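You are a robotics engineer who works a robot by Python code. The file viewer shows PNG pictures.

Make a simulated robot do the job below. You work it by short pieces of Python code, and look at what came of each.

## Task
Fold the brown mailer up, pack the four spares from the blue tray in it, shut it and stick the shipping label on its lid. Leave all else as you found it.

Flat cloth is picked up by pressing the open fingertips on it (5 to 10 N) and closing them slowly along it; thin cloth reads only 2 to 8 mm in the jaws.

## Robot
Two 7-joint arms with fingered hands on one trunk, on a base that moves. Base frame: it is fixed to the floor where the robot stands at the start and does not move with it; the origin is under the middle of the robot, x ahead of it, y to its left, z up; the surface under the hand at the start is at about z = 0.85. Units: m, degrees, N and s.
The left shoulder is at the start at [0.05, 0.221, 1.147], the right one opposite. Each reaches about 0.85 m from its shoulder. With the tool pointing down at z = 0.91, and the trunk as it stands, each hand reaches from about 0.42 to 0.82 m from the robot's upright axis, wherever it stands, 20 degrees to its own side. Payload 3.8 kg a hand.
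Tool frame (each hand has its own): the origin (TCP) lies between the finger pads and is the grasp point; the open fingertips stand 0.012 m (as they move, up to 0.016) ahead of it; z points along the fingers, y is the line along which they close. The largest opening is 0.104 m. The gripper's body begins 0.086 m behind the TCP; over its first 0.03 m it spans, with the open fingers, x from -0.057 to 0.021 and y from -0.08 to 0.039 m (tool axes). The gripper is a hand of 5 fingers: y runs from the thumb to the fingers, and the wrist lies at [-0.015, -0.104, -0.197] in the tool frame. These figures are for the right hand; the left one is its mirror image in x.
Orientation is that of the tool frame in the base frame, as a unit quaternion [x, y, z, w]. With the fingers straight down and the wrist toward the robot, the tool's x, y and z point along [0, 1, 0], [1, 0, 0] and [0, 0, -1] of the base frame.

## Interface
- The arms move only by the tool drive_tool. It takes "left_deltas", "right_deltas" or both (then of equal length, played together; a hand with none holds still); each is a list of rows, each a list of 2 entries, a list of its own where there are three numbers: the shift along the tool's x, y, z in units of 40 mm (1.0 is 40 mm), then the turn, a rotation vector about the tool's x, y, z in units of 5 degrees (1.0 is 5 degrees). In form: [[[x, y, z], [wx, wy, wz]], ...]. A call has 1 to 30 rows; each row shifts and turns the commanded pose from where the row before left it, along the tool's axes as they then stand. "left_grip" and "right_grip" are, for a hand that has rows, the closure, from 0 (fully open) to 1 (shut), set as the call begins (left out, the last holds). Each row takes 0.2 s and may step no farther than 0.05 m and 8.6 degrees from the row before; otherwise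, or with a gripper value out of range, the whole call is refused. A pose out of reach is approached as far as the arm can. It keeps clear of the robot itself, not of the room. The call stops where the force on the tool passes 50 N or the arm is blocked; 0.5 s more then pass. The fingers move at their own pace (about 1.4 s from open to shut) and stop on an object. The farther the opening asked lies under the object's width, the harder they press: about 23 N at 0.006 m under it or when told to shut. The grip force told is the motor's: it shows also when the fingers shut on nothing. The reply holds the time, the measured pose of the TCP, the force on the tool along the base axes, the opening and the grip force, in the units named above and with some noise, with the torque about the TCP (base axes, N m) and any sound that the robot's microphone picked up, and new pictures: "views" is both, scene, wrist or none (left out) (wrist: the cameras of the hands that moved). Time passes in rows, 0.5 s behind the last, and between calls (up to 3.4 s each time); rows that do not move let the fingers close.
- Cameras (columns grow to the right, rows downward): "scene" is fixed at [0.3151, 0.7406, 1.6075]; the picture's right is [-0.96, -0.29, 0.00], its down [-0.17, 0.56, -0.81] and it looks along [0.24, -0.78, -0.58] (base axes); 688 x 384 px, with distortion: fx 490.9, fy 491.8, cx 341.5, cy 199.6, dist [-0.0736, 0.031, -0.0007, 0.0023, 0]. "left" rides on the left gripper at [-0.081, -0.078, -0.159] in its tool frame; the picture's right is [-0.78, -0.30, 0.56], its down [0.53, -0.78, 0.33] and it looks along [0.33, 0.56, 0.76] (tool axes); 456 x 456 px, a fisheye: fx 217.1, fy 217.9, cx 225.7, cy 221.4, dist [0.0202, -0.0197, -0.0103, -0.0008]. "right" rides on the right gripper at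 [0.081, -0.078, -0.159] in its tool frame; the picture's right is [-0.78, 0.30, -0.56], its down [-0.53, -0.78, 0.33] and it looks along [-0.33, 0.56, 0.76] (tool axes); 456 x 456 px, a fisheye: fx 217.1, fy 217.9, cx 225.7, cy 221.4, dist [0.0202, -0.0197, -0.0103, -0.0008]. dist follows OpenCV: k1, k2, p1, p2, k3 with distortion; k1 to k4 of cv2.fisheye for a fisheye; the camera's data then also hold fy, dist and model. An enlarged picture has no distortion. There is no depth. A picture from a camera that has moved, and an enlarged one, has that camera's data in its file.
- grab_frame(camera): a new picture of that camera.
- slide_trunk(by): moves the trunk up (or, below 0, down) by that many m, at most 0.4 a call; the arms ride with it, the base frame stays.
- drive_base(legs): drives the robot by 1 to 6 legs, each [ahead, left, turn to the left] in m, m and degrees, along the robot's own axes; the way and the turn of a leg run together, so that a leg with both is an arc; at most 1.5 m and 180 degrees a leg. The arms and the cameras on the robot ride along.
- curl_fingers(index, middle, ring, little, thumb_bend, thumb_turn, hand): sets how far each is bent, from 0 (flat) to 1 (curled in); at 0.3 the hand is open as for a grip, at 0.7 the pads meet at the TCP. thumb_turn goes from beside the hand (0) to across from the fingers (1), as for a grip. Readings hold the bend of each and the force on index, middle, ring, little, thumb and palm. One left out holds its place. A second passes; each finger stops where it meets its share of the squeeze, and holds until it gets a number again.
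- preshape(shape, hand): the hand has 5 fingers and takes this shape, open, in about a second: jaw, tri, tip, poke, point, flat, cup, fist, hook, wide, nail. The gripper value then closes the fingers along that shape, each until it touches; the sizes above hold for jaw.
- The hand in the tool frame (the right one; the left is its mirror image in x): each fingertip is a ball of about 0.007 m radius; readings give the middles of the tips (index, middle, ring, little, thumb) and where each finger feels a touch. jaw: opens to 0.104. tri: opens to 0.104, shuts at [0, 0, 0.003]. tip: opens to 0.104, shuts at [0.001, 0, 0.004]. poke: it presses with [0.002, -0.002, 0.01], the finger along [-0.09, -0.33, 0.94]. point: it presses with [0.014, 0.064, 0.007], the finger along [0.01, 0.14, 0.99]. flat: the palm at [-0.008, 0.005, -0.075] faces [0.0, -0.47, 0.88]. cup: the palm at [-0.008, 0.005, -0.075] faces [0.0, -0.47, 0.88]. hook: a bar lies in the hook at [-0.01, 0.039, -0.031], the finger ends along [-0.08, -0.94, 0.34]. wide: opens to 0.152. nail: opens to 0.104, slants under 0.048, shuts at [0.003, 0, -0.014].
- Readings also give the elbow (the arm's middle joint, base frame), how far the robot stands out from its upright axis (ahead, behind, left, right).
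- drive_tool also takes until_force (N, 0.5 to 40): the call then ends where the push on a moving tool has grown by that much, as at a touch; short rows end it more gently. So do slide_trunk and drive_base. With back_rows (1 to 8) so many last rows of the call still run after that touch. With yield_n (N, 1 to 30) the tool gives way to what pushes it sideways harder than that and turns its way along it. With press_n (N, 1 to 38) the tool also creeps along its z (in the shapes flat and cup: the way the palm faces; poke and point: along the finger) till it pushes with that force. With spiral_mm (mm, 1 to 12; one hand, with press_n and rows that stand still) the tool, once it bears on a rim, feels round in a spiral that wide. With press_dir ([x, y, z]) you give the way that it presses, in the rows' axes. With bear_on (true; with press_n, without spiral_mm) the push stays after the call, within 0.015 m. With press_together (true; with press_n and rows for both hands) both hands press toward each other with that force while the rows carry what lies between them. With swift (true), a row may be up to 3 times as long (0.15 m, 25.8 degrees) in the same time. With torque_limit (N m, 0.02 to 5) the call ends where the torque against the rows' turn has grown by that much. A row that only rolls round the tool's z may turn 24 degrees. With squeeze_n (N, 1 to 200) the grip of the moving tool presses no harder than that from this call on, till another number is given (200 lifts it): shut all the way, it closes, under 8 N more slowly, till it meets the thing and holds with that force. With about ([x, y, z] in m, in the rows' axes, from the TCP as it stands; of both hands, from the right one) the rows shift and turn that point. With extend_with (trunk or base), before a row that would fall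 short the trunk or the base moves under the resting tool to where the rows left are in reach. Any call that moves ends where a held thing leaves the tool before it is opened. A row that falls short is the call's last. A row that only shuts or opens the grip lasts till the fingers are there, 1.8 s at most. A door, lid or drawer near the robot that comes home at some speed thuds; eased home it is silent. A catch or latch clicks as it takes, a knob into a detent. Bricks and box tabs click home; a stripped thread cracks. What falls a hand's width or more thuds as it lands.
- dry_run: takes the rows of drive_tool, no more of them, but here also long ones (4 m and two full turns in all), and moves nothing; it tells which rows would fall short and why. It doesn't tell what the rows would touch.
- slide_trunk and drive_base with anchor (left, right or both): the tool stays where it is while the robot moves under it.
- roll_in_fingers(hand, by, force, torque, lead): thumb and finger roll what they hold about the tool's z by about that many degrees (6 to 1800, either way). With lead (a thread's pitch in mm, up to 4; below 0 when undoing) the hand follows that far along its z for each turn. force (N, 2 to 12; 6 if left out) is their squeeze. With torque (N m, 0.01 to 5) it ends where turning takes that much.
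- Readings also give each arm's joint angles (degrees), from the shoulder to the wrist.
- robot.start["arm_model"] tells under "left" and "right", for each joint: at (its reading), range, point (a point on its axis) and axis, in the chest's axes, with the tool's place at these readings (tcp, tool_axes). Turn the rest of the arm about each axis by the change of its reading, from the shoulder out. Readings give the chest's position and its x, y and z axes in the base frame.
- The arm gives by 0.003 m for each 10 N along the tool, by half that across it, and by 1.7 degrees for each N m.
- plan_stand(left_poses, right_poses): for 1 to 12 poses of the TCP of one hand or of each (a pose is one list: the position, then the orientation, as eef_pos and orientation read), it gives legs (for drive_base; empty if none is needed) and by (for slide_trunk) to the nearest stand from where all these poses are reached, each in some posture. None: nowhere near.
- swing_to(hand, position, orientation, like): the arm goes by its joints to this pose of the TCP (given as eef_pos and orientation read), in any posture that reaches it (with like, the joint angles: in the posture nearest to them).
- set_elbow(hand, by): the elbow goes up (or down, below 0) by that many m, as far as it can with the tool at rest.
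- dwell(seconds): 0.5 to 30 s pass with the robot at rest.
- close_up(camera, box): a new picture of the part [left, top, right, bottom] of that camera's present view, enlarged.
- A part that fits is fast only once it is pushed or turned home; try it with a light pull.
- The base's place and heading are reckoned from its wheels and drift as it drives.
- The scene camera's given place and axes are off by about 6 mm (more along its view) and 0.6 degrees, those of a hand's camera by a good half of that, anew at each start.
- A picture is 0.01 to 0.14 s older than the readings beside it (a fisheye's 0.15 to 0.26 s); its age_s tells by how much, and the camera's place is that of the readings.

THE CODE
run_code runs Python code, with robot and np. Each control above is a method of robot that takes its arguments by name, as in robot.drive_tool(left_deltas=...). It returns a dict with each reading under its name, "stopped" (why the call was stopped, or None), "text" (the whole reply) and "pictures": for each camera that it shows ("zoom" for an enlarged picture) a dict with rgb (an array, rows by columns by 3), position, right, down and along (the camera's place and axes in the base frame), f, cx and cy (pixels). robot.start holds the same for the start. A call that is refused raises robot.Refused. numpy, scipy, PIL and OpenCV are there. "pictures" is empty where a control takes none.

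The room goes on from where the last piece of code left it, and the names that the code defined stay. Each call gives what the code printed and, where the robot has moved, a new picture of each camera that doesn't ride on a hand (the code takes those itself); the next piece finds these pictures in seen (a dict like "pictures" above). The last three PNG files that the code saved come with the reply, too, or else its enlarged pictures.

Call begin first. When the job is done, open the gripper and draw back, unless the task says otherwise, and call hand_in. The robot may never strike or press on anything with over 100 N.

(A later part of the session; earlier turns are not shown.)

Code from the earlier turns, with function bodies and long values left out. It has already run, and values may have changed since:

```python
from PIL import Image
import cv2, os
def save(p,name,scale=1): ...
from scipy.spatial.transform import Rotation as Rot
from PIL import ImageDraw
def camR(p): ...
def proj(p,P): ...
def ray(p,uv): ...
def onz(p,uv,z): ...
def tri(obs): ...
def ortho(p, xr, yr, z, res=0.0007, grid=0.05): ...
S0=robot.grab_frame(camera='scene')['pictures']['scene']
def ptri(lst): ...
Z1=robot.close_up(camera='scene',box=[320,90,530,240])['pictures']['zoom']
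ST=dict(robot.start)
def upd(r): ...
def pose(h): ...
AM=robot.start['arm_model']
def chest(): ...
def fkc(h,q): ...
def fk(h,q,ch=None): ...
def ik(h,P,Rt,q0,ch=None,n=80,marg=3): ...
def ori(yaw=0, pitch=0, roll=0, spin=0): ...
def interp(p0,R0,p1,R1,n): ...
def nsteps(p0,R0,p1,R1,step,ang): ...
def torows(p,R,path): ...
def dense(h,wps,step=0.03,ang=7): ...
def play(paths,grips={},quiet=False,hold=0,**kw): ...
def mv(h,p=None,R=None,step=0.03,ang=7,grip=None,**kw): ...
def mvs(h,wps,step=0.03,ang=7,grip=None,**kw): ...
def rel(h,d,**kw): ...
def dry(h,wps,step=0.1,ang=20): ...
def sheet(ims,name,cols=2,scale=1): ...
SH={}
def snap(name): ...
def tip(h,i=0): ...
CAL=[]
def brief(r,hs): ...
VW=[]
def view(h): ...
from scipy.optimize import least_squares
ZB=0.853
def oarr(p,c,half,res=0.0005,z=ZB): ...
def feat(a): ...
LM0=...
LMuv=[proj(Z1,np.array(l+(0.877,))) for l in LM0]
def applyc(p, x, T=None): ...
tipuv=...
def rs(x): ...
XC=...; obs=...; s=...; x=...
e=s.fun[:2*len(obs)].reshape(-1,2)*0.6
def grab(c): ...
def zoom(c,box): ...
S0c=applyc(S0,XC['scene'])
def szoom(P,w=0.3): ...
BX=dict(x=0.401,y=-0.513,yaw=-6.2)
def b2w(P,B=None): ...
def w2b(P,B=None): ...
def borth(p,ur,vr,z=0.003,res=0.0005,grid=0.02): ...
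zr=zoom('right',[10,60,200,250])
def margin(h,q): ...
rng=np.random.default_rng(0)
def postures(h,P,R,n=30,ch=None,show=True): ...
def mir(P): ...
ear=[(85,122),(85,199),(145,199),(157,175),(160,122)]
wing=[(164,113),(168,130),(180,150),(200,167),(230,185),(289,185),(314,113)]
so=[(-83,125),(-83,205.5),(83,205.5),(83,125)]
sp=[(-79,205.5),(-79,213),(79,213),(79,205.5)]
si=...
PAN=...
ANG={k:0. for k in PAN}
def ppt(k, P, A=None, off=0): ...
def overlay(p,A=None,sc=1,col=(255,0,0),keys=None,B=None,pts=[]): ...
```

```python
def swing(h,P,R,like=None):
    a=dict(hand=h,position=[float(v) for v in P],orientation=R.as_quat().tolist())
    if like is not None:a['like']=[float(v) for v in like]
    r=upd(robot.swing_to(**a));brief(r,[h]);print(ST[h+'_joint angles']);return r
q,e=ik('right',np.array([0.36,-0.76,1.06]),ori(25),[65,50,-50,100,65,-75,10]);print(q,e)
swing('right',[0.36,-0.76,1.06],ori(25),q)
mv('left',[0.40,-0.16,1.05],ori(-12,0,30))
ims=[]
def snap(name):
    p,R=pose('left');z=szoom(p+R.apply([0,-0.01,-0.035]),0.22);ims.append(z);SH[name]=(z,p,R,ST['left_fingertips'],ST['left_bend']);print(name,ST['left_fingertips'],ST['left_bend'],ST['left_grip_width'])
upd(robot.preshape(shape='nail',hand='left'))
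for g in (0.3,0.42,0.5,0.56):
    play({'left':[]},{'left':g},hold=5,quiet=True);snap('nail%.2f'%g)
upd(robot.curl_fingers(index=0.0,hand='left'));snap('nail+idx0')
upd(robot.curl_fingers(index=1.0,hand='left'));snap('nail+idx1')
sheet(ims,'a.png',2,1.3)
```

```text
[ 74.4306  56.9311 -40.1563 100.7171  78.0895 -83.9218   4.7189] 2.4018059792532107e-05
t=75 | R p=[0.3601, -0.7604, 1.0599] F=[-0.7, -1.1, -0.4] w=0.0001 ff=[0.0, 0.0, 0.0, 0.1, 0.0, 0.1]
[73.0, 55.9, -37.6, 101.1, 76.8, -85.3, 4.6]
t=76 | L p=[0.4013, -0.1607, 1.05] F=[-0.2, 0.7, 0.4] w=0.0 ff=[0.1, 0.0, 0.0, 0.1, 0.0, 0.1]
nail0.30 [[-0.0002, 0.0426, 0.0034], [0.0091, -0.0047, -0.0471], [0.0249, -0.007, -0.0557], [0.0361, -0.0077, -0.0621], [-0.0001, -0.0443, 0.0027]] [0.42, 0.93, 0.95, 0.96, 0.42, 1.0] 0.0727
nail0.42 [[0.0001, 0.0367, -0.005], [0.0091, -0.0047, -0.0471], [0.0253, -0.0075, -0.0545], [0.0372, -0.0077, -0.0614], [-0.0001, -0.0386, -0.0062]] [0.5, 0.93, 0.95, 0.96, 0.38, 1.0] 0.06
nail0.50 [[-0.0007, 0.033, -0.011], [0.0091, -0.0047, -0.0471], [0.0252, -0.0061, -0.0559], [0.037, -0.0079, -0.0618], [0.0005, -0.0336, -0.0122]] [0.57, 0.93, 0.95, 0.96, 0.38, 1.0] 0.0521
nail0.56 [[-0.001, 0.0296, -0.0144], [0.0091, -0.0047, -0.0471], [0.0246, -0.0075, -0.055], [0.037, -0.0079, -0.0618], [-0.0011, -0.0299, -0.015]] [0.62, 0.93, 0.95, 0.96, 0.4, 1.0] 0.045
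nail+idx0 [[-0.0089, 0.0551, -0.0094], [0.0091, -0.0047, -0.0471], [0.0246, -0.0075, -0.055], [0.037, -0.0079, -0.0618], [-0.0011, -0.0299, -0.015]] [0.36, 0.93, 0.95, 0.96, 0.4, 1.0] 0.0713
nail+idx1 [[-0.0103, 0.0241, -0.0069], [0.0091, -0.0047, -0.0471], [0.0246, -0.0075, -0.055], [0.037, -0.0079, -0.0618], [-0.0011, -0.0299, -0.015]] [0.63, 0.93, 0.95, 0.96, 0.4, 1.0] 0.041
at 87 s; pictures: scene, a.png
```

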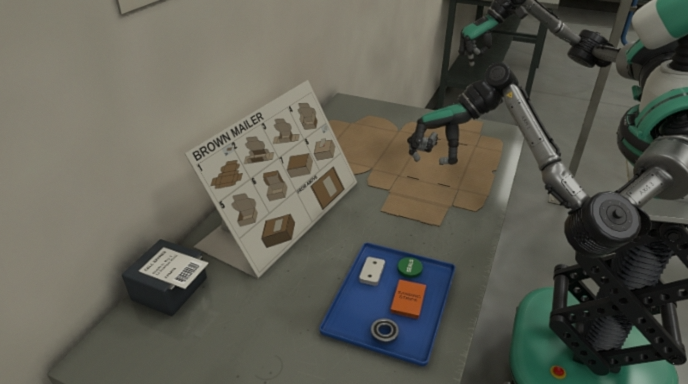

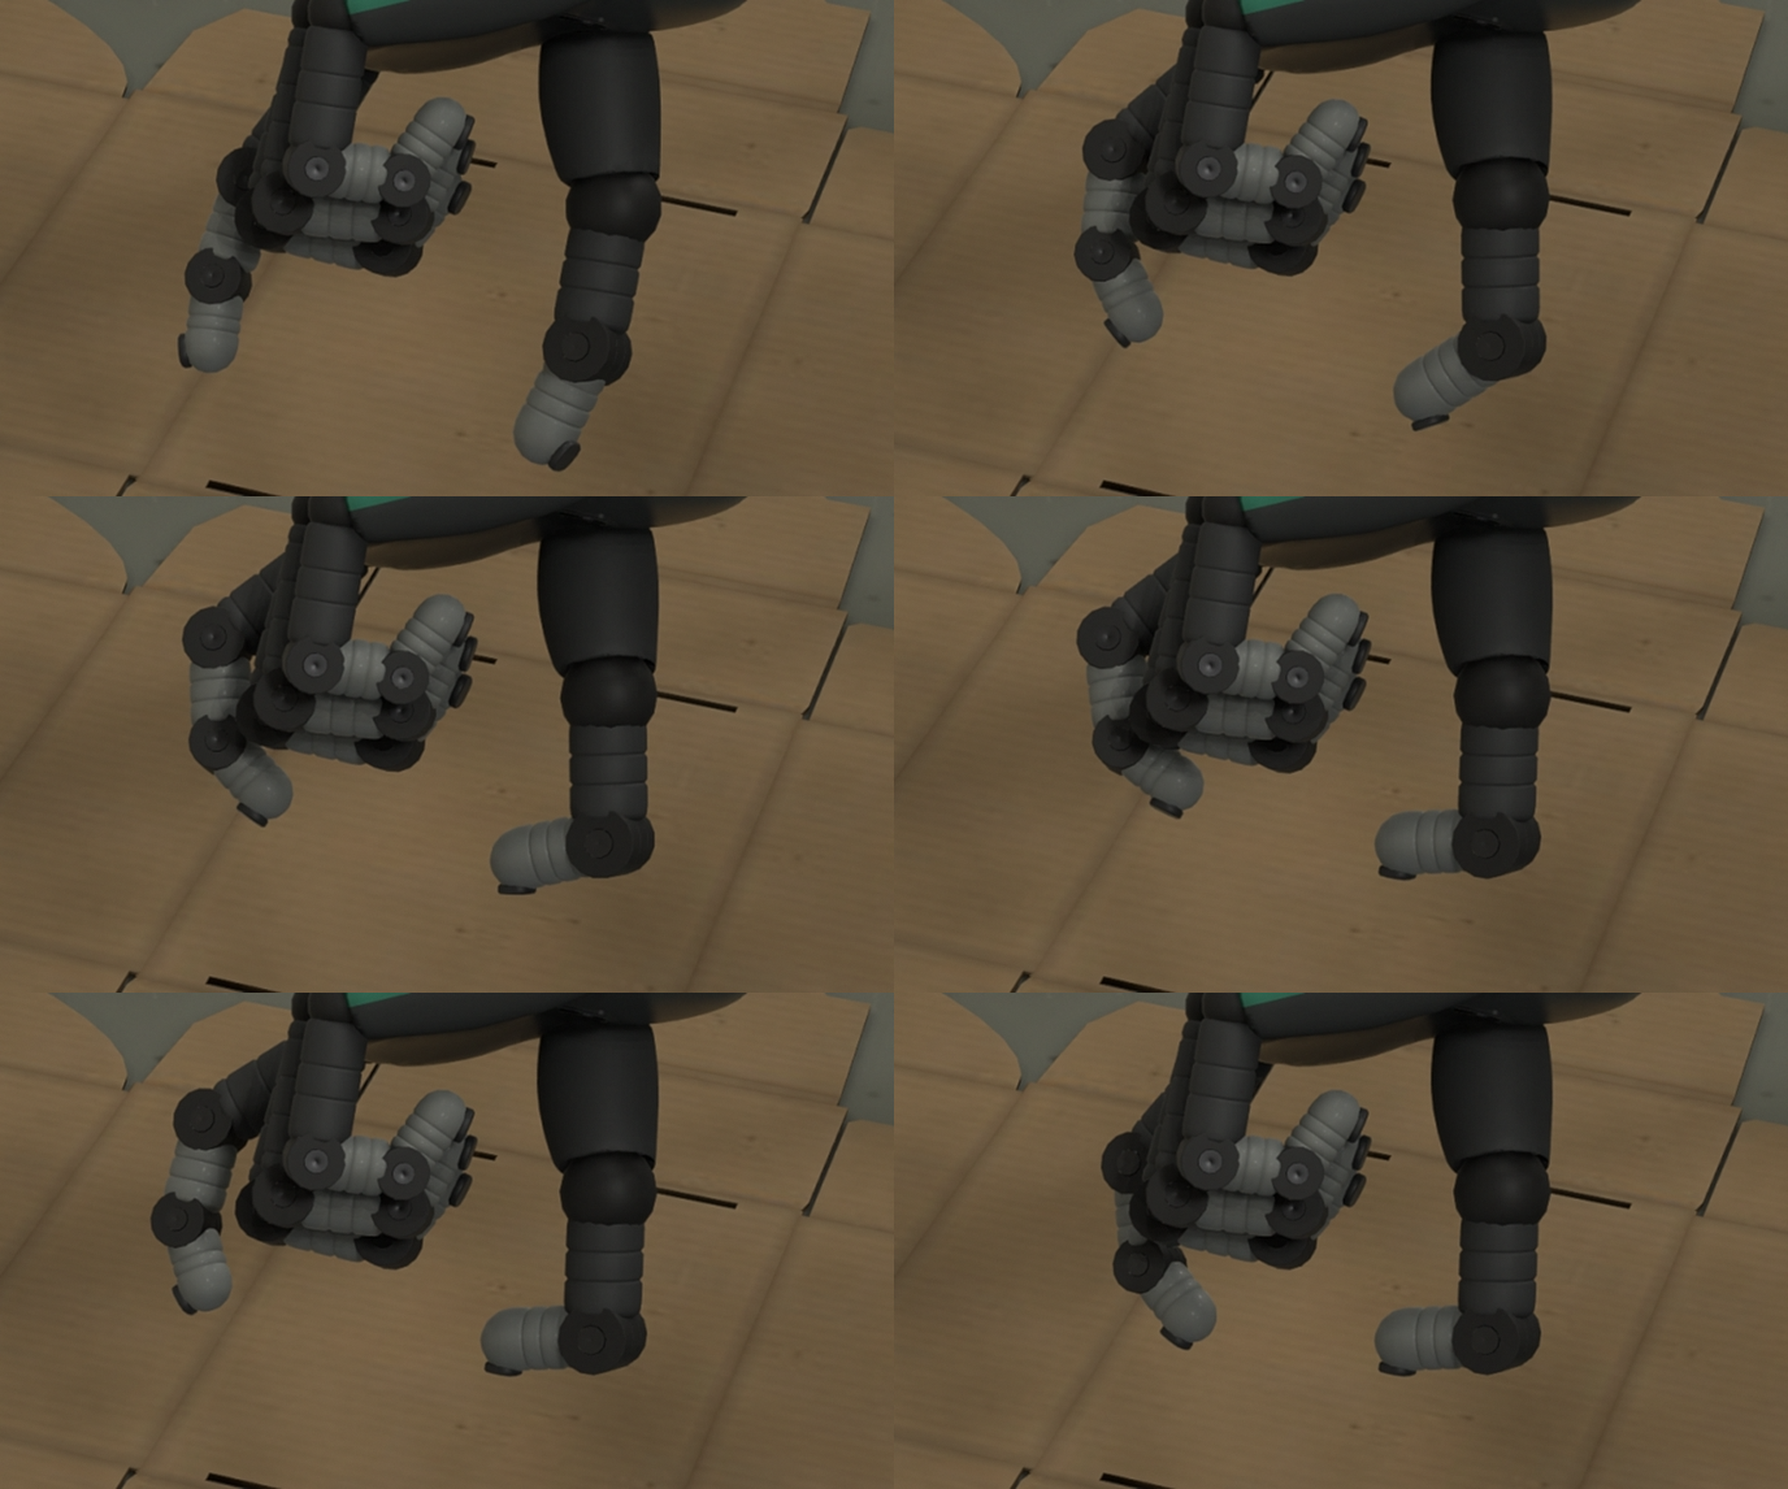

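```python
def bo(yaw=0,pitch=0,roll=0,spin=0): return ori(BX['yaw']+yaw,pitch,roll,spin)
def mm(*P): return b2w(np.array(P,float)/1000)
def tcpfor(P,R,t): return np.array(P)-R.apply(t)
def tipb(h,i=0): return (w2b(tip(h,i))*1000).round(1)
def goto(h,P,R,i=0,t=None,**kw):
    # put fingertip i (ball centre) at world point P
    R=R or pose(h)[1];t=ST[h+'_fingertips'][i] if t is None else t
    return mv(h,tcpfor(P,R,t),R,**kw)
def shape(h,s,wait=1.0):
    upd(robot.preshape(shape=s,hand=h))
    if wait:upd(robot.dwell(seconds=wait))
def touch(h,d,f=2,step=0.004,**kw):
    p,R=pose(h);return mv(h,p+np.array(d),R,step=step,until_force=f,**kw)
shape('left','poke')
goto('left',mm(0,95,60),bo(-50,12));goto('right',mm(0,-95,60),bo(50,12))
for h in('left','right'):
    v=95 if h=='left' else -95
    goto(h,mm(0,v,20),None,quiet=True);touch(h,[0,0,-0.02],2);print(tipb(h),ST[h+'_joint angles'])
save(szoom(mm(0,0,50),0.6),'a.png',1.5)
```

```text
t=92 | L p=[0.412, -0.4148, 0.914] F=[-0.1, -0.7, 0.4] w=0.0004 ff=[0.0, 0.1, 0.0, 0.1, 0.0, 0.1]
t=94 | R p=[0.3875, -0.6095, 0.9119] F=[0.3, -1.0, 0.3] w=0.0001 ff=[0.0, 0.0, 0.0, 0.0, 0.0, 0.1]
t=96 | L p=[0.4138, -0.415, 0.8634] F=[-0.5, -0.3, -0.8] w=0.0004 ff=[0.0, 0.1, 0.0, 0.0, 0.0, 0.0] || stopped in row 4 (left hand): the force on the tool changed by as much as was asked; the commanded pose now lies on the row's line, as far along as the tool got
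[-0.3 97.  10.1] [46.0, 38.2, -37.8, 97.5, 65.6, -58.0, -17.4]
t=99 | R p=[0.3921, -0.6097, 0.8623] F=[0.0, -0.3, 2.0] w=0.0001 ff=[0.8, 0.0, 0.0, 0.0, 0.0, 0.0] touch=[(0, [0.0048, 0.0035, 0.0109])] || stopped in row 5 (right hand): the force on the tool changed by as much as was asked; the commanded pose now lies on the row's line, as far along as the tool got
[  0.7 -95.1   8.9] [51.8, 43.0, -47.4, 98.9, 67.5, -52.3, -10.7]
at 99 s; pictures: scene, a.png
```

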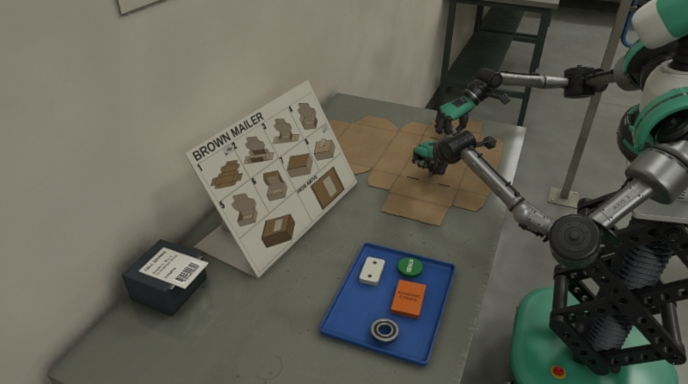

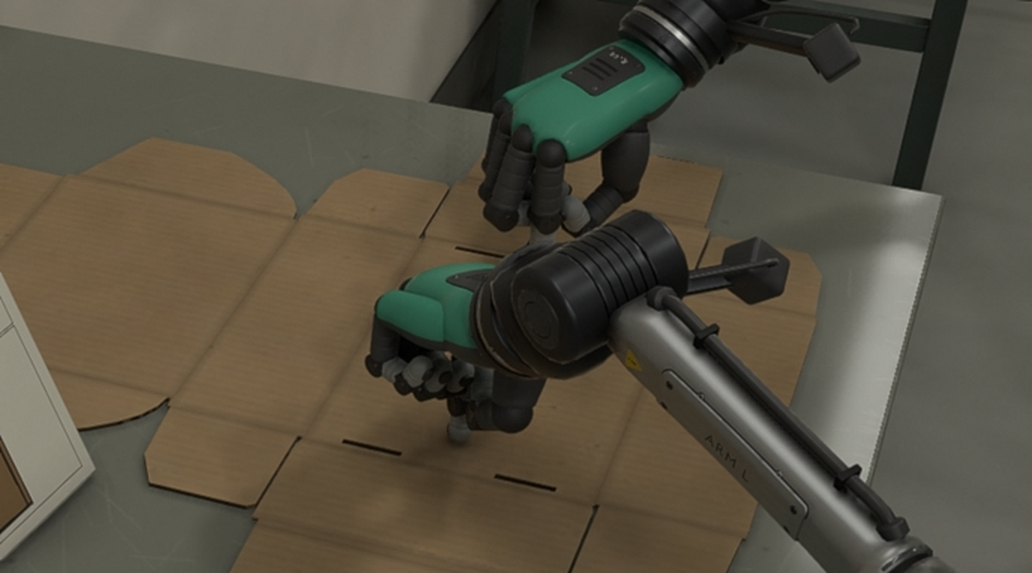

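```python
def bvec(*d): return Rot.from_euler('z',BX['yaw'],degrees=True).apply(np.array(d,float)/1000)
def down_in_tool(h): return pose(h)[1].inv().apply([0,0,-1]).tolist()
d=bvec(-28,-40,0);pa={}
for h in('left','right'):
    p,R=pose(h);pa[h]=[(p,R)]*5+interp(p,R,p+d,R,12)
r=play(pa,press_n=4,press_dir=down_in_tool('left'))
print(tipb('left'),tipb('right'))
play({h:dense(h,[(pose(h)[0]+[0,0,0.03],None)]) for h in('left','right')})
B2=dict(BX);B2['x']+=d[0];B2['y']+=d[1]
overlay(szoom(mm(30,-40,0),0.75),sc=2,B=B2).save('a.png')
```

```text
t=103 | L p=[0.3793, -0.453, 0.8615] F=[1.0, -0.5, 3.2] w=0.0004 ff=[3.1, 0.0, 0.0, 0.0, 0.1, 0.0] touch=[(0, [-0.0051, 0.0025, 0.0096])] | R p=[0.3594, -0.6442, 0.8624] F=[-0.1, 1.6, 5.0] w=0.0001 ff=[4.4, 0.0, 0.0, 0.1, 0.0, 0.0] touch=[(0, [0.0049, 0.0029, 0.0107])]
[-29.6  54.6   8.3] [ -29.  -134.7    9.3]
t=104 | L p=[0.3805, -0.452, 0.8905] F=[0.6, 0.2, 0.2] w=0.0004 ff=[0.0, 0.1, 0.0, 0.0, 0.0, 0.0] | R p=[0.3586, -0.646, 0.8906] F=[-0.1, 0.7, -0.5] w=0.0001 ff=[0.0, 0.0, 0.0, 0.1, 0.0, 0.0]
at 104 s; pictures: scene, a.png
```

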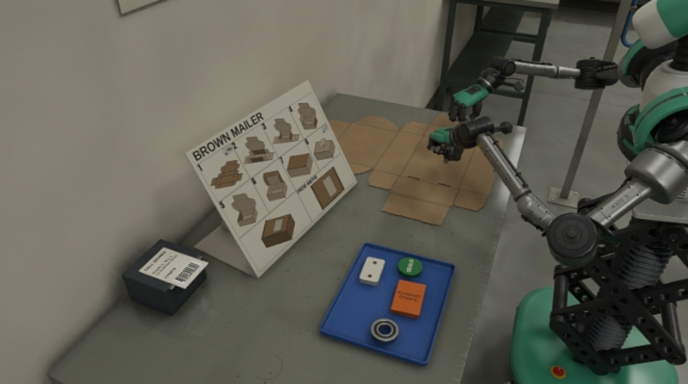

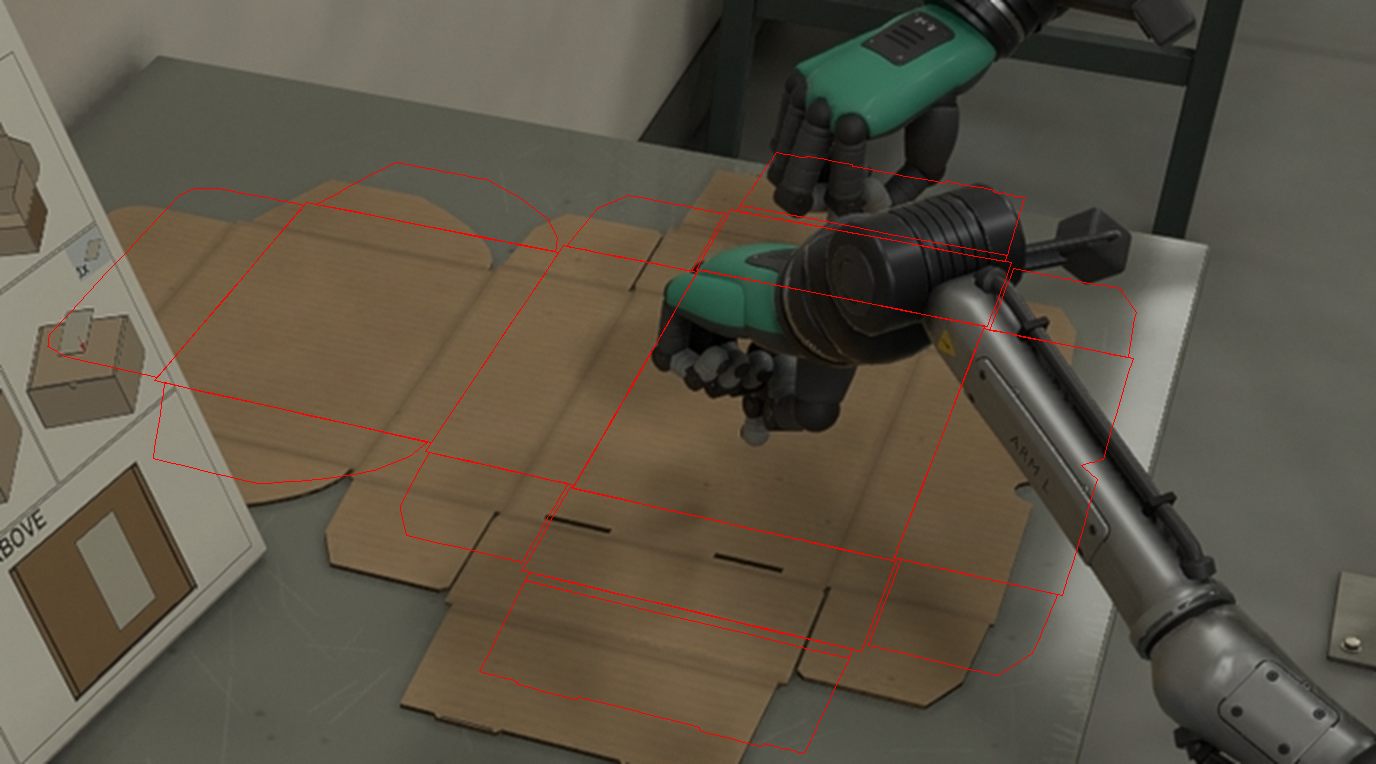

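```python
play({h:dense(h,[(pose(h)[0]+[0,0,0.03],None)]) for h in('left','right')},quiet=True)
play({'left':dense('left',[(mm(-30,140,70),None)]),'right':dense('right',[(mm(-30,-140,70),None)])},quiet=True)
shape('left','point',0);shape('right','point',1.5)
goto('left',mm(20,95,50),bo(-45,5));goto('right',mm(20,-95,50),bo(45,5))
for h in('left','right'):
    v=95 if h=='left' else -95
    goto(h,mm(20,v,20),None,quiet=True);touch(h,[0,0,-0.02],2);print(tipb(h),ST[h+'_fingertips'][0])
d=bvec(-28,-40,0);pa={}
for h in('left','right'):
    p,R=pose(h);pa[h]=[(p,R)]*5+interp(p,R,p+d,R,12)
r=play(pa,press_n=4,press_dir=down_in_tool('left'))
print(tipb('left'),tipb('right'))
play({h:dense(h,[(pose(h)[0]+[0,0,0.03],None)]) for h in('left','right')})
overlay(szoom(mm(30,-40,0),0.75),sc=2,B=B2).save('a.png')
```

```text
t=112 | L p=[0.4032, -0.362, 0.8934] F=[0.7, 0.5, -0.8] w=0.0964 ff=[0.0, 0.0, 0.0, 0.0, 0.0, 0.1]
t=112 | R p=[0.3728, -0.6581, 0.8942] F=[0.6, 0.4, 0.5] w=0.0001 ff=[0.1, 0.1, 0.0, 0.1, 0.1, 0.0]
t=114 | L p=[0.4029, -0.3626, 0.8525] F=[-0.2, 0.9, 1.9] w=0.0 ff=[2.2, 0.1, 0.1, 0.0, 0.1, 0.1] touch=[(0, [-0.0137, 0.0622, 0.0063])] || stopped in row 5 (left hand): the force on the tool changed by as much as was asked; the commanded pose now lies on the row's line, as far along as the tool got
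[19.1 95.   8.8] [-0.0144, 0.0622, -0.0003]
t=118 | R p=[0.3715, -0.6584, 0.8535] F=[0.7, 0.0, 0.5] w=0.0958 ff=[0.5, 0.0, 0.0, 0.1, 0.1, 0.0] touch=[(0, [0.014, 0.0619, 0.0066])] || stopped in row 5 (right hand): the force on the tool changed by as much as was asked; the commanded pose now lies on the row's line, as far along as the tool got
[ 20.3 -94.8   9.4] [0.0139, 0.0621, -0.0002]
t=122 | L p=[0.3709, -0.399, 0.8525] F=[2.9, 0.7, 3.8] w=0.0 ff=[4.1, 0.0, 0.0, 0.0, 0.0, 0.0] touch=[(0, [-0.0145, 0.0619, 0.0059])] | R p=[0.3384, -0.693, 0.8529] F=[0.1, 0.8, 4.7] w=0.0958 ff=[4.5, 0.0, 0.0, 0.0, 0.0, 0.1] touch=[(0, [0.0138, 0.0612, 0.0047])]
[-7.6 55.6  8.4] [  -8.4 -133.     9. ]
t=122 | L p=[0.372, -0.4005, 0.8778] F=[0.1, 0.4, -0.1] w=0.096 ff=[0.1, 0.0, 0.0, 0.0, 0.0, 0.0] | R p=[0.3385, -0.6959, 0.8792] F=[-0.4, 0.3, 0.4] w=0.0958 ff=[0.0, 0.0, 0.0, 0.0, 0.0, 0.0]
at 122 s; pictures: scene, a.png
```

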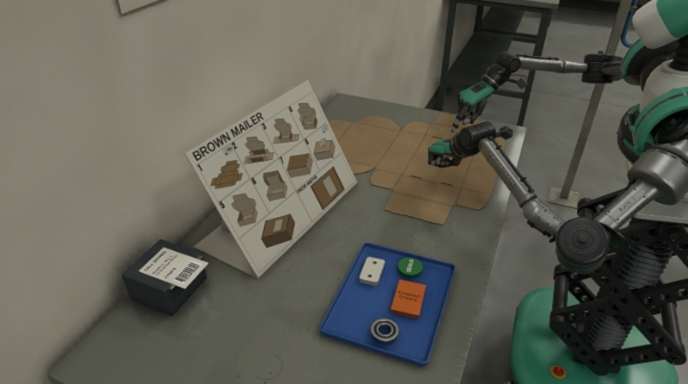

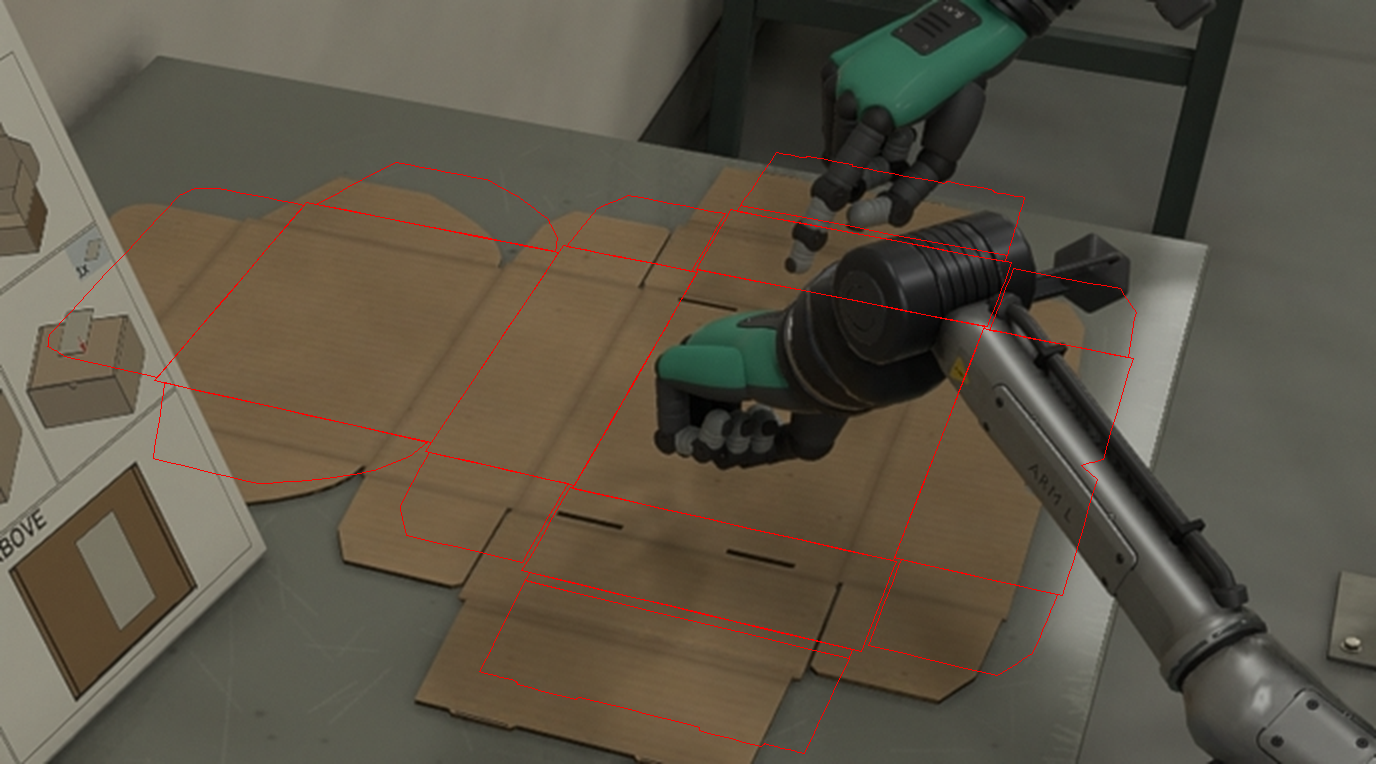

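```python
def findslots(p,rad=0.012,which=range(4)):
    out=[]
    for k,(u,v) in enumerate([(43.5,118.7),(-43.5,118.7),(43.5,-118.7),(-43.5,-118.7)]):
        if k not in which:continue
        u/=1000;v/=1000;res=0.0005;hu,hv=0.024,0.008
        a=np.array(borth(p,(u-hu-rad,u+hu+rad),(v-hv-rad,v+hv+rad),0.002,res,0)).astype(np.float32)[...,0]
        U,V=np.meshgrid(np.arange(hu,-hu-1e-9,-res),np.arange(hv,-hv-1e-9,-res),indexing='ij')
        T=cv2.GaussianBlur((1-((abs(U)<0.0165)&(abs(V)<0.0022))).astype(np.float32),(0,0),1.5)
        c=cv2.matchTemplate(a,T,cv2.TM_CCOEFF_NORMED);_,mx,_,(j,i)=cv2.minMaxLoc(c)
        if mx>0.72:out.append(((u,v),b2w([u+rad-i*res,v+rad-j*res,0.002]),mx))
    return out
def fitslots(ps,rad=0.012,apply=True):
    o=sum([findslots(p,rad) for p in ps],[])
    if len(o)<2:print('slots: too few',len(o));return
    f=lambda x:np.concatenate([(b2w([a[0],a[1],0],dict(x=x[0],y=x[1],yaw=x[2]))-b_)[:2]*1000 for a,b_,_ in o])
    s=least_squares(f,[BX['x'],BX['y'],BX['yaw']],loss='soft_l1',x_scale=[.001,.001,1])
    print('slots',len(o),s.x,'res',s.fun.round(1))
    if apply:BX.update(x=s.x[0],y=s.x[1],yaw=s.x[2])
mv('right',mm(-120,-170,110),bo(20,0))
shape('right','nail',0);play({'right':[]},{'right':0.48},hold=6,quiet=True)
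upd(robot.curl_fingers(index=1.0,hand='right'));upd(robot.dwell(seconds=2));print(ST['right_fingertips'],ST['right_bend'])
z=szoom(mm(0,0,0),0.6);gl=grab('left');gr=grab('right')
for p in(z,gl,gr):fitslots([p],apply=False)
fitslots([z,gl,gr])
overlay(z,sc=2).save('a.png');sheet([overlay(gl,sc=2),overlay(gr,sc=2)],'b.png')
```

```text
t=124 | R p=[0.2663, -0.6686, 0.9605] F=[-0.7, 0.1, 0.2] w=0.0958 ff=[0.0, 0.0, 0.0, 0.1, 0.1, 0.0]
[[0.0053, -0.0075, -0.0571], [-0.0093, -0.0041, -0.0475], [-0.0249, -0.0071, -0.0549], [-0.0374, -0.0074, -0.0617], [-0.0002, -0.0345, -0.0106]] [0.99, 0.93, 0.95, 0.96, 0.38, 1.0]
slots 3 [ 0.3945 -0.5203 -5.6634] res [ 0.2 -0.3 -0.2 -0.   0.   0.3]
slots 3 [ 0.3969 -0.5196 -5.8516] res [ 0.1 -3.5 -0.   0.6 -0.   0.5]
slots 3 [ 0.3959 -0.5175 -5.6512] res [ 0.1 -2.2  0.2  0.7 -0.3  0.4]
slots 9 [ 0.3957 -0.5192 -5.6089] res [ 1.4  0.8  0.9  1.   1.4  1.4 -1.6 -3.3 -0.6  1.1 -0.7  0.7 -0.1 -3.9  0.1 -1.  -0.4 -1.4]
at 130 s; pictures: scene, a.png, b.png
```

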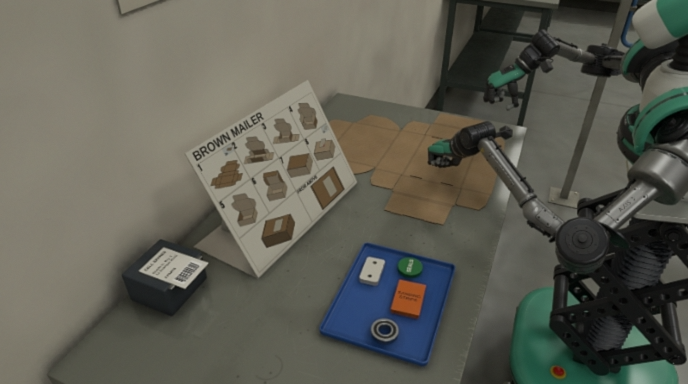

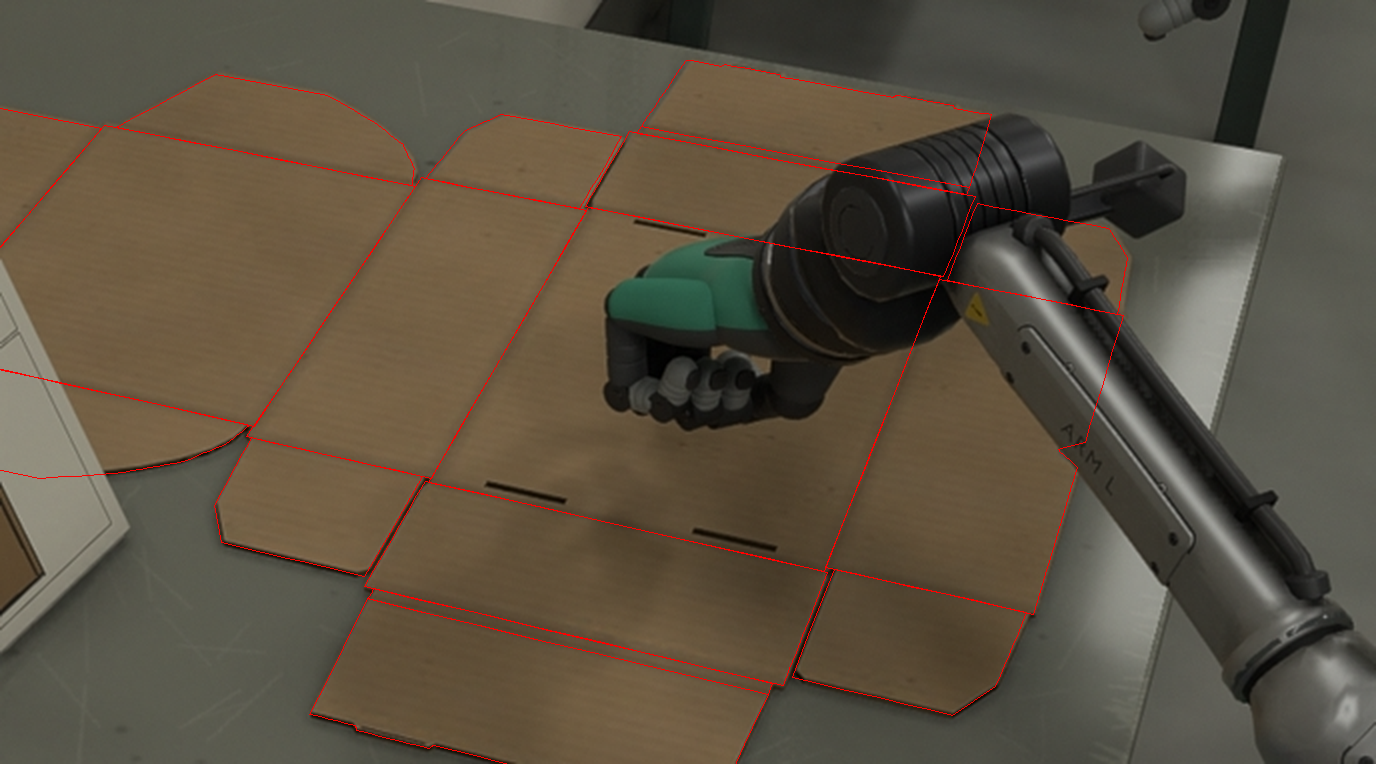

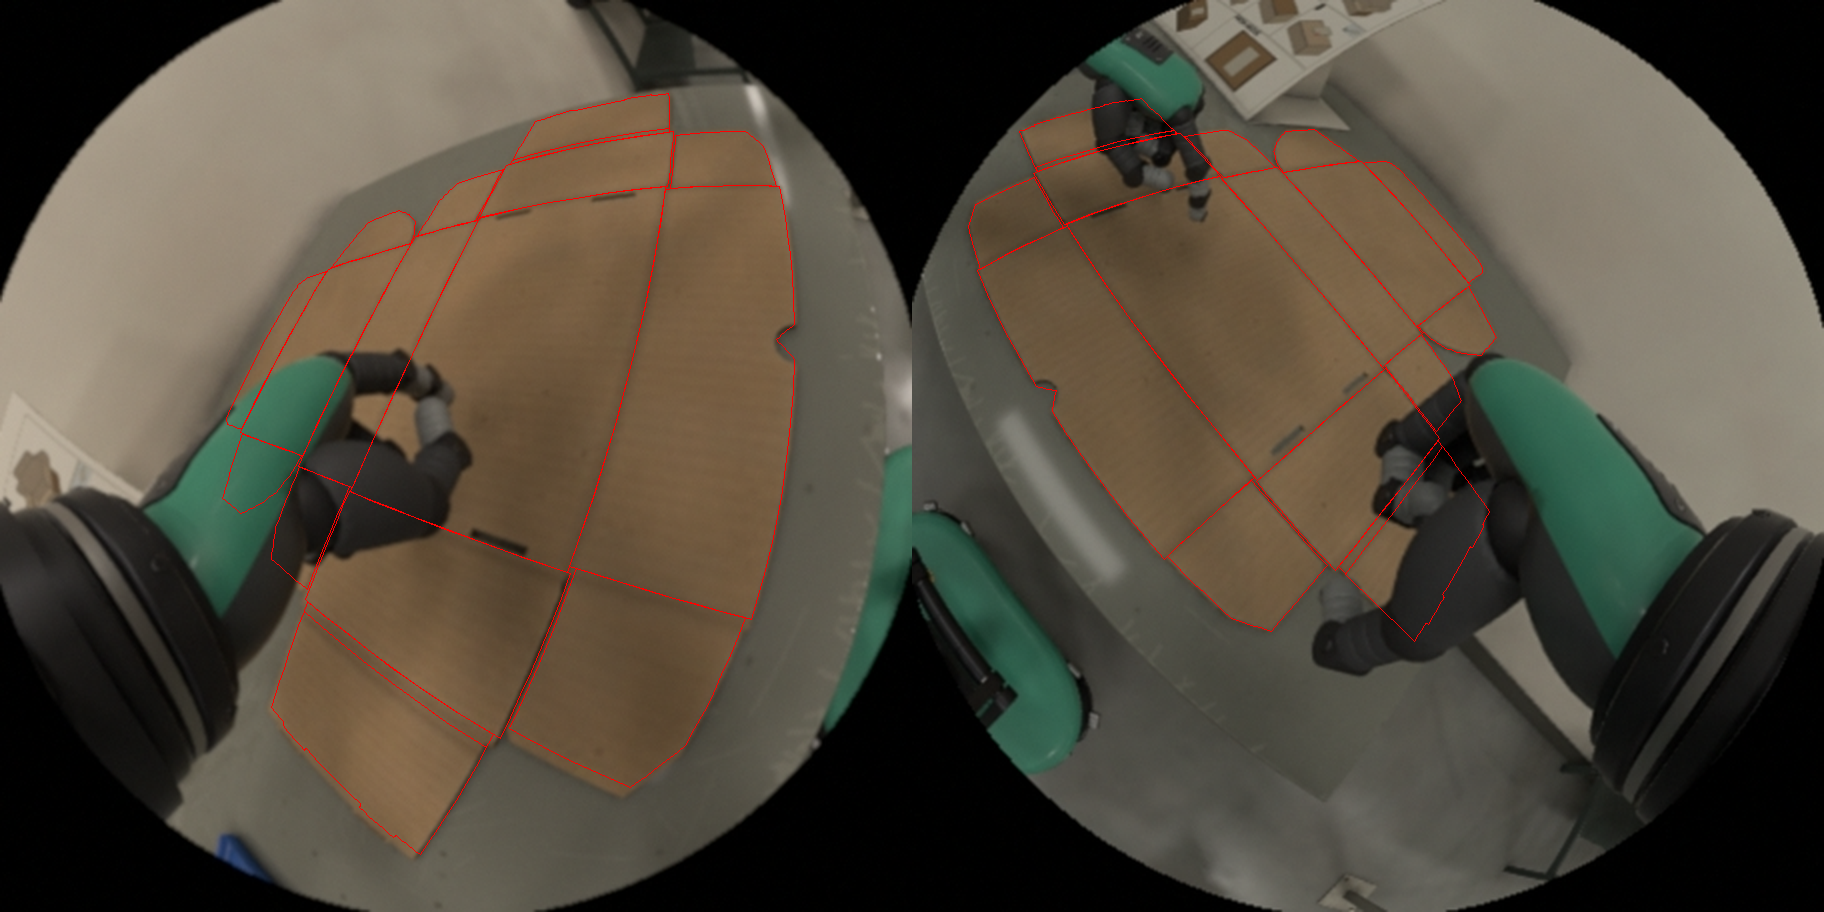

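```python
def bear(h,f=8,n=6):
    return play({h:[]},hold=n,press_n=f,press_dir=down_in_tool(h),bear_on=True)
goto('left',mm(10,85,40),bo(-65,3),quiet=True);goto('left',mm(10,85,16),None,quiet=True);touch('left',[0,0,-0.015],2);bear('left',8);print(tipb('left'))
goto('right',mm(-182,-60,60),bo(10,0),i=4);print(ST['right_joint angles'])
goto('right',mm(-180,-60,18),None,i=4);touch('right',[0,0,-0.02],2);print(tipb('right',4))
sheet([szoom(tip('right',4),0.25),zoom('left',[300,60,440,200])],'a.png',2,1.4)
```

```text
t=133 | L p=[0.4052, -0.3732, 0.8547] F=[-0.4, 1.2, 1.5] w=0.096 ff=[0.9, 0.0, 0.0, 0.0, 0.1, 0.1] touch=[(0, [-0.0135, 0.0622, 0.0059])] || stopped in row 4 (left hand): the force on the tool changed by as much as was asked; the commanded pose now lies on the row's line, as far along as the tool got
t=135 | L p=[0.4055, -0.3728, 0.852] F=[0.1, 1.6, 6.5] w=0.096 ff=[6.4, 0.1, 0.0, 0.0, 0.0, 0.0] touch=[(0, [-0.0159, 0.0657, 0.0036])]
[10.6 82.7  7.3]
t=136 | R p=[0.2421, -0.5581, 0.8996] F=[-0.2, 0.2, -0.6] w=0.0411 ff=[0.0, 0.0, 0.0, 0.0, 0.1, 0.0]
[52.9, 39.4, -56.8, 134.2, 30.1, -96.5, 60.5]
t=137 | R p=[0.2468, -0.5595, 0.8577] F=[0.8, -0.2, 0.0] w=0.0411 ff=[0.0, 0.0, 0.0, 0.0, 0.0, 0.0]
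t=139 | R p=[0.2447, -0.5608, 0.8494] F=[0.5, 0.5, 0.4] w=0.0412 ff=[0.0, 0.0, 0.0, 0.1, 0.4, 0.1] touch=[(4, [-0.0036, -0.0305, -0.0021])] || stopped in row 4 (right hand): the force on the tool changed by as much as was asked; the commanded pose now lies on the row's line, as far along as the tool got
[-180.2  -62.4    9.9]
at 139 s; pictures: scene, a.png
```

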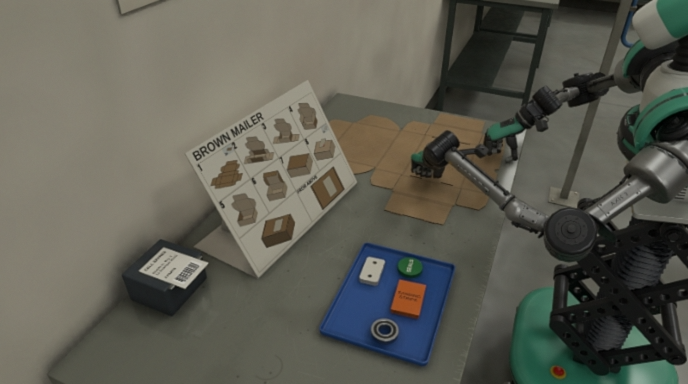

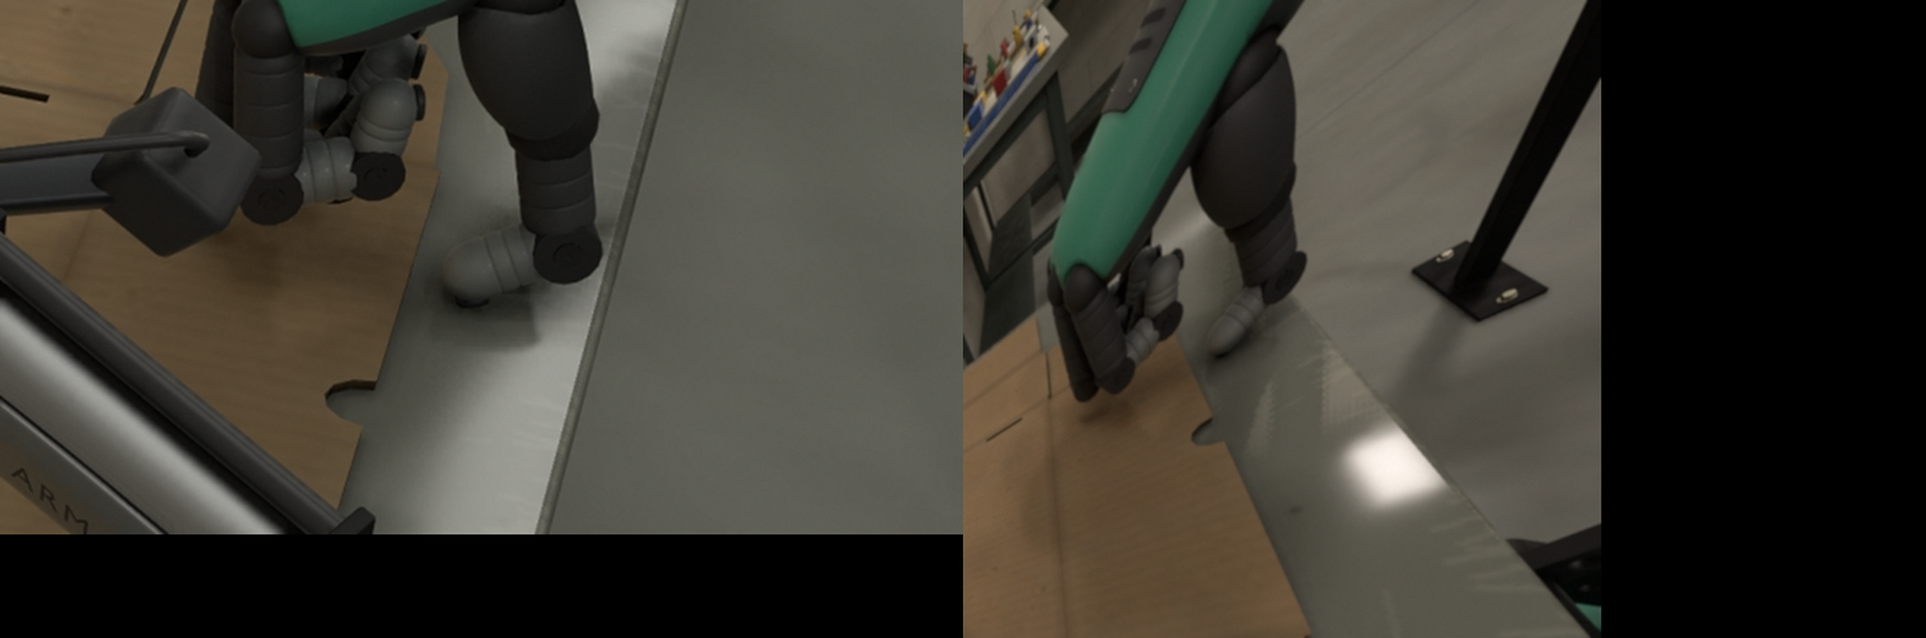

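```python
ims=[]
for k,du in enumerate([11,3,3,3]):
    p,R=pose('right')
    r=play({'right':interp(p,R,p+bvec(du,0,0),R,max(2,du//2))},hold=1,press_n=2,press_dir=down_in_tool('right'))
    print(tipb('right',4),ST['right_fingertips'][4],ST['left_force'])
    ims.append(szoom(tip('right',4),0.2))
    if abs(ST['right_force'][0])>7:break
sheet(ims,'a.png',2,1.3)
```

```text
t=140 | R p=[0.2569, -0.5613, 0.8475] F=[-1.2, 0.7, 2.2] w=0.0415 ff=[0.1, 0.1, 0.0, 0.0, 2.7, 0.0] touch=[(4, [-0.003, -0.0312, -0.0033])]
[-168.   -61.8    8.1] [-0.0002, -0.0345, -0.0106] [0.2, -0.9, 7.0]
t=141 | R p=[0.2569, -0.5618, 0.8489] F=[-3.3, 0.4, 2.9] w=0.042 ff=[0.1, 0.1, 0.1, 0.0, 5.2, 0.1] touch=[(4, [-0.0019, -0.0323, -0.0028])]
[-169.9  -60.8    9.2] [0.0015, -0.0362, -0.0103] [0.6, -1.3, 8.6]
t=142 | R p=[0.2607, -0.5631, 0.8498] F=[-4.6, -2.2, 1.5] w=0.0426 ff=[0.0, 0.1, 0.1, 0.0, 5.5, 0.0] touch=[(4, [-0.0024, -0.0327, -0.0021])]
[-165.1  -63.4    9.7] [-0.0003, -0.0356, -0.0099] [1.9, 0.2, 8.0]
t=143 | R p=[0.2626, -0.5622, 0.8489] F=[-6.1, -1.8, 3.5] w=0.0429 ff=[0.1, 0.0, 0.1, 0.1, 7.2, 0.0] touch=[(4, [-0.0023, -0.0331, -0.002])]
[-164.8  -62.4    9.2] [0.0, -0.0371, -0.0103] [2.7, 1.3, 7.1]
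at 143 s; pictures: scene, a.png
```

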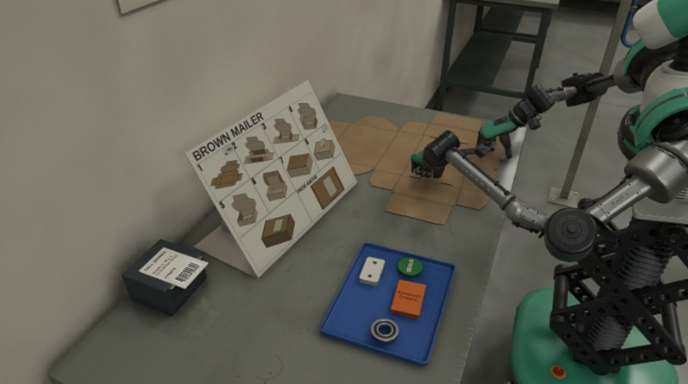

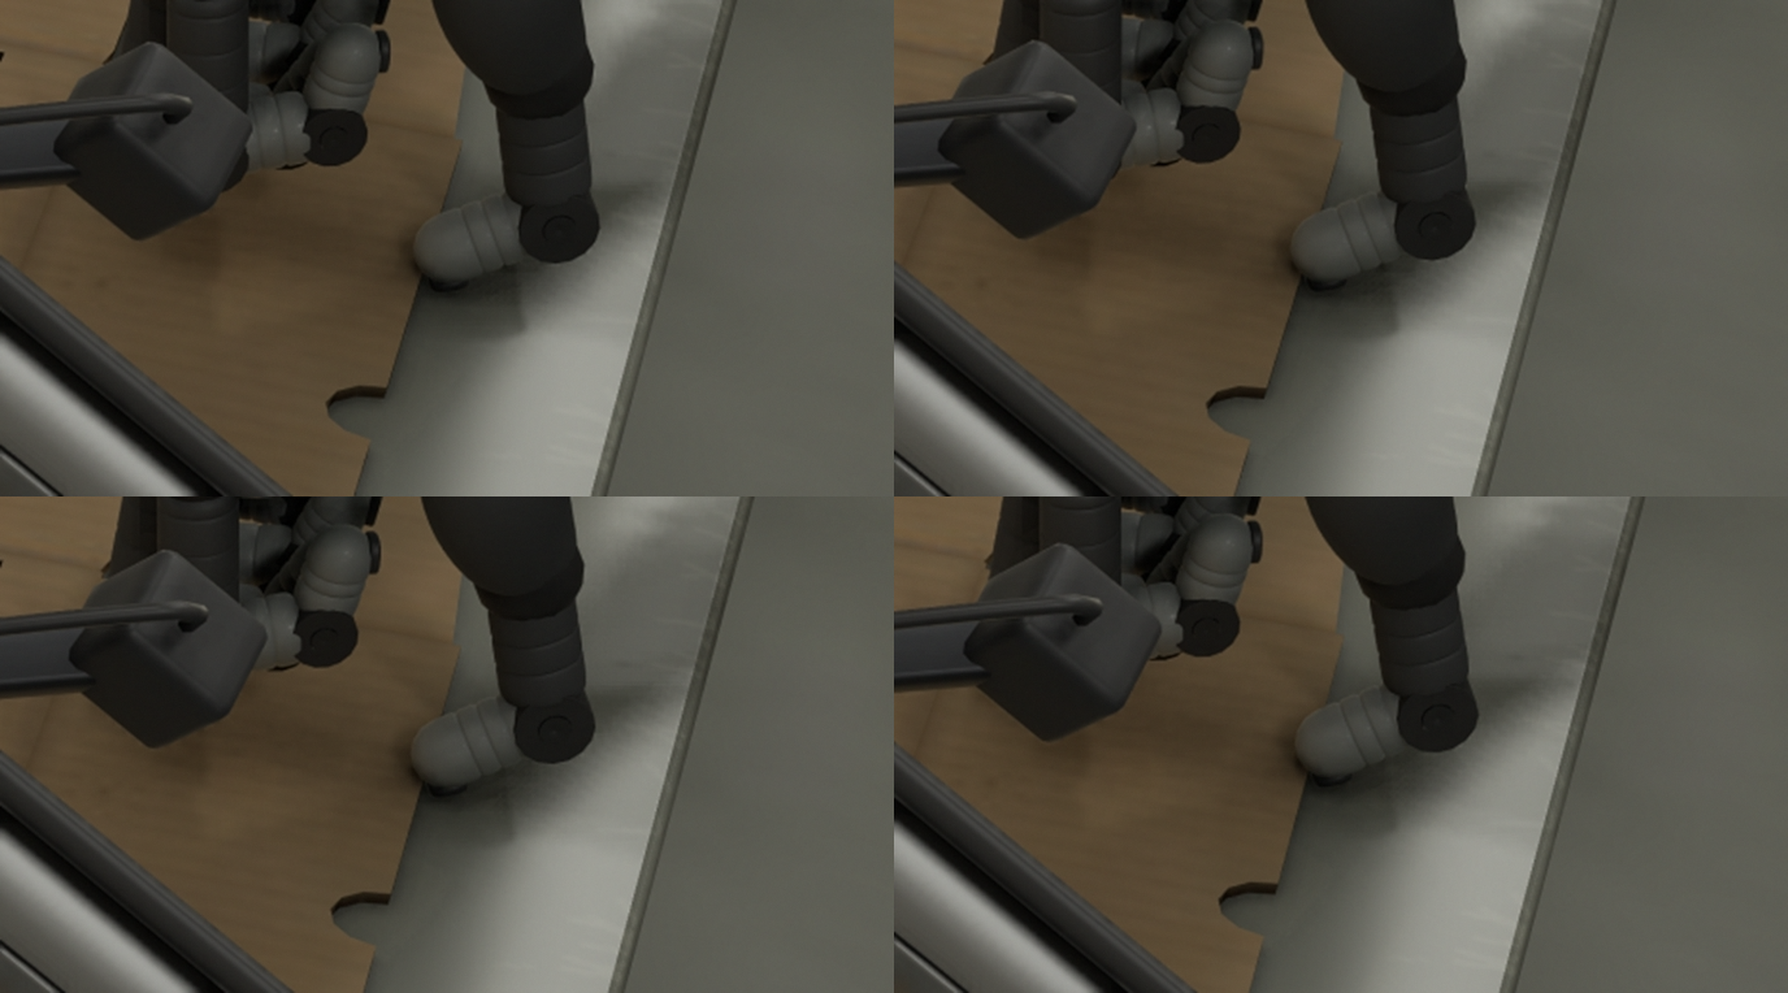

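```python
def dir_in_tool(h,d): d=np.array(d,float);return pose(h)[1].inv().apply(d/np.linalg.norm(d)).tolist()
ims=[]
for k,dz in enumerate([5,6]):
    p,R=pose('right')
    r=play({'right':interp(p,R,p+bvec(0.3,0,dz),R,4)})
    print(tipb('right',4),ST['right_fingertips'][4],ST['left_force'])
    ims.append(szoom(tip('right',4),0.2))
sheet(ims,'a.png',2,1.3)
```

```text
t=144 | R p=[0.2639, -0.5628, 0.8526] F=[-4.1, -0.8, -0.8] w=0.043 ff=[0.0, 0.1, 0.0, 0.1, 4.1, 0.0] touch=[(4, [-0.0031, -0.0336, -0.001])]
[-163.5  -62.2   12.5] [0.0005, -0.037, -0.01] [2.4, 1.5, 8.7]
t=145 | R p=[0.2668, -0.5617, 0.8589] F=[0.1, -0.8, 0.2] w=0.0414 ff=[0.1, 0.1, 0.0, 0.0, 0.0, 0.1]
[-158.   -61.1   19. ] [-0.0002, -0.0344, -0.0102] [2.5, -0.2, 6.9]
at 145 s; pictures: scene, a.png
```

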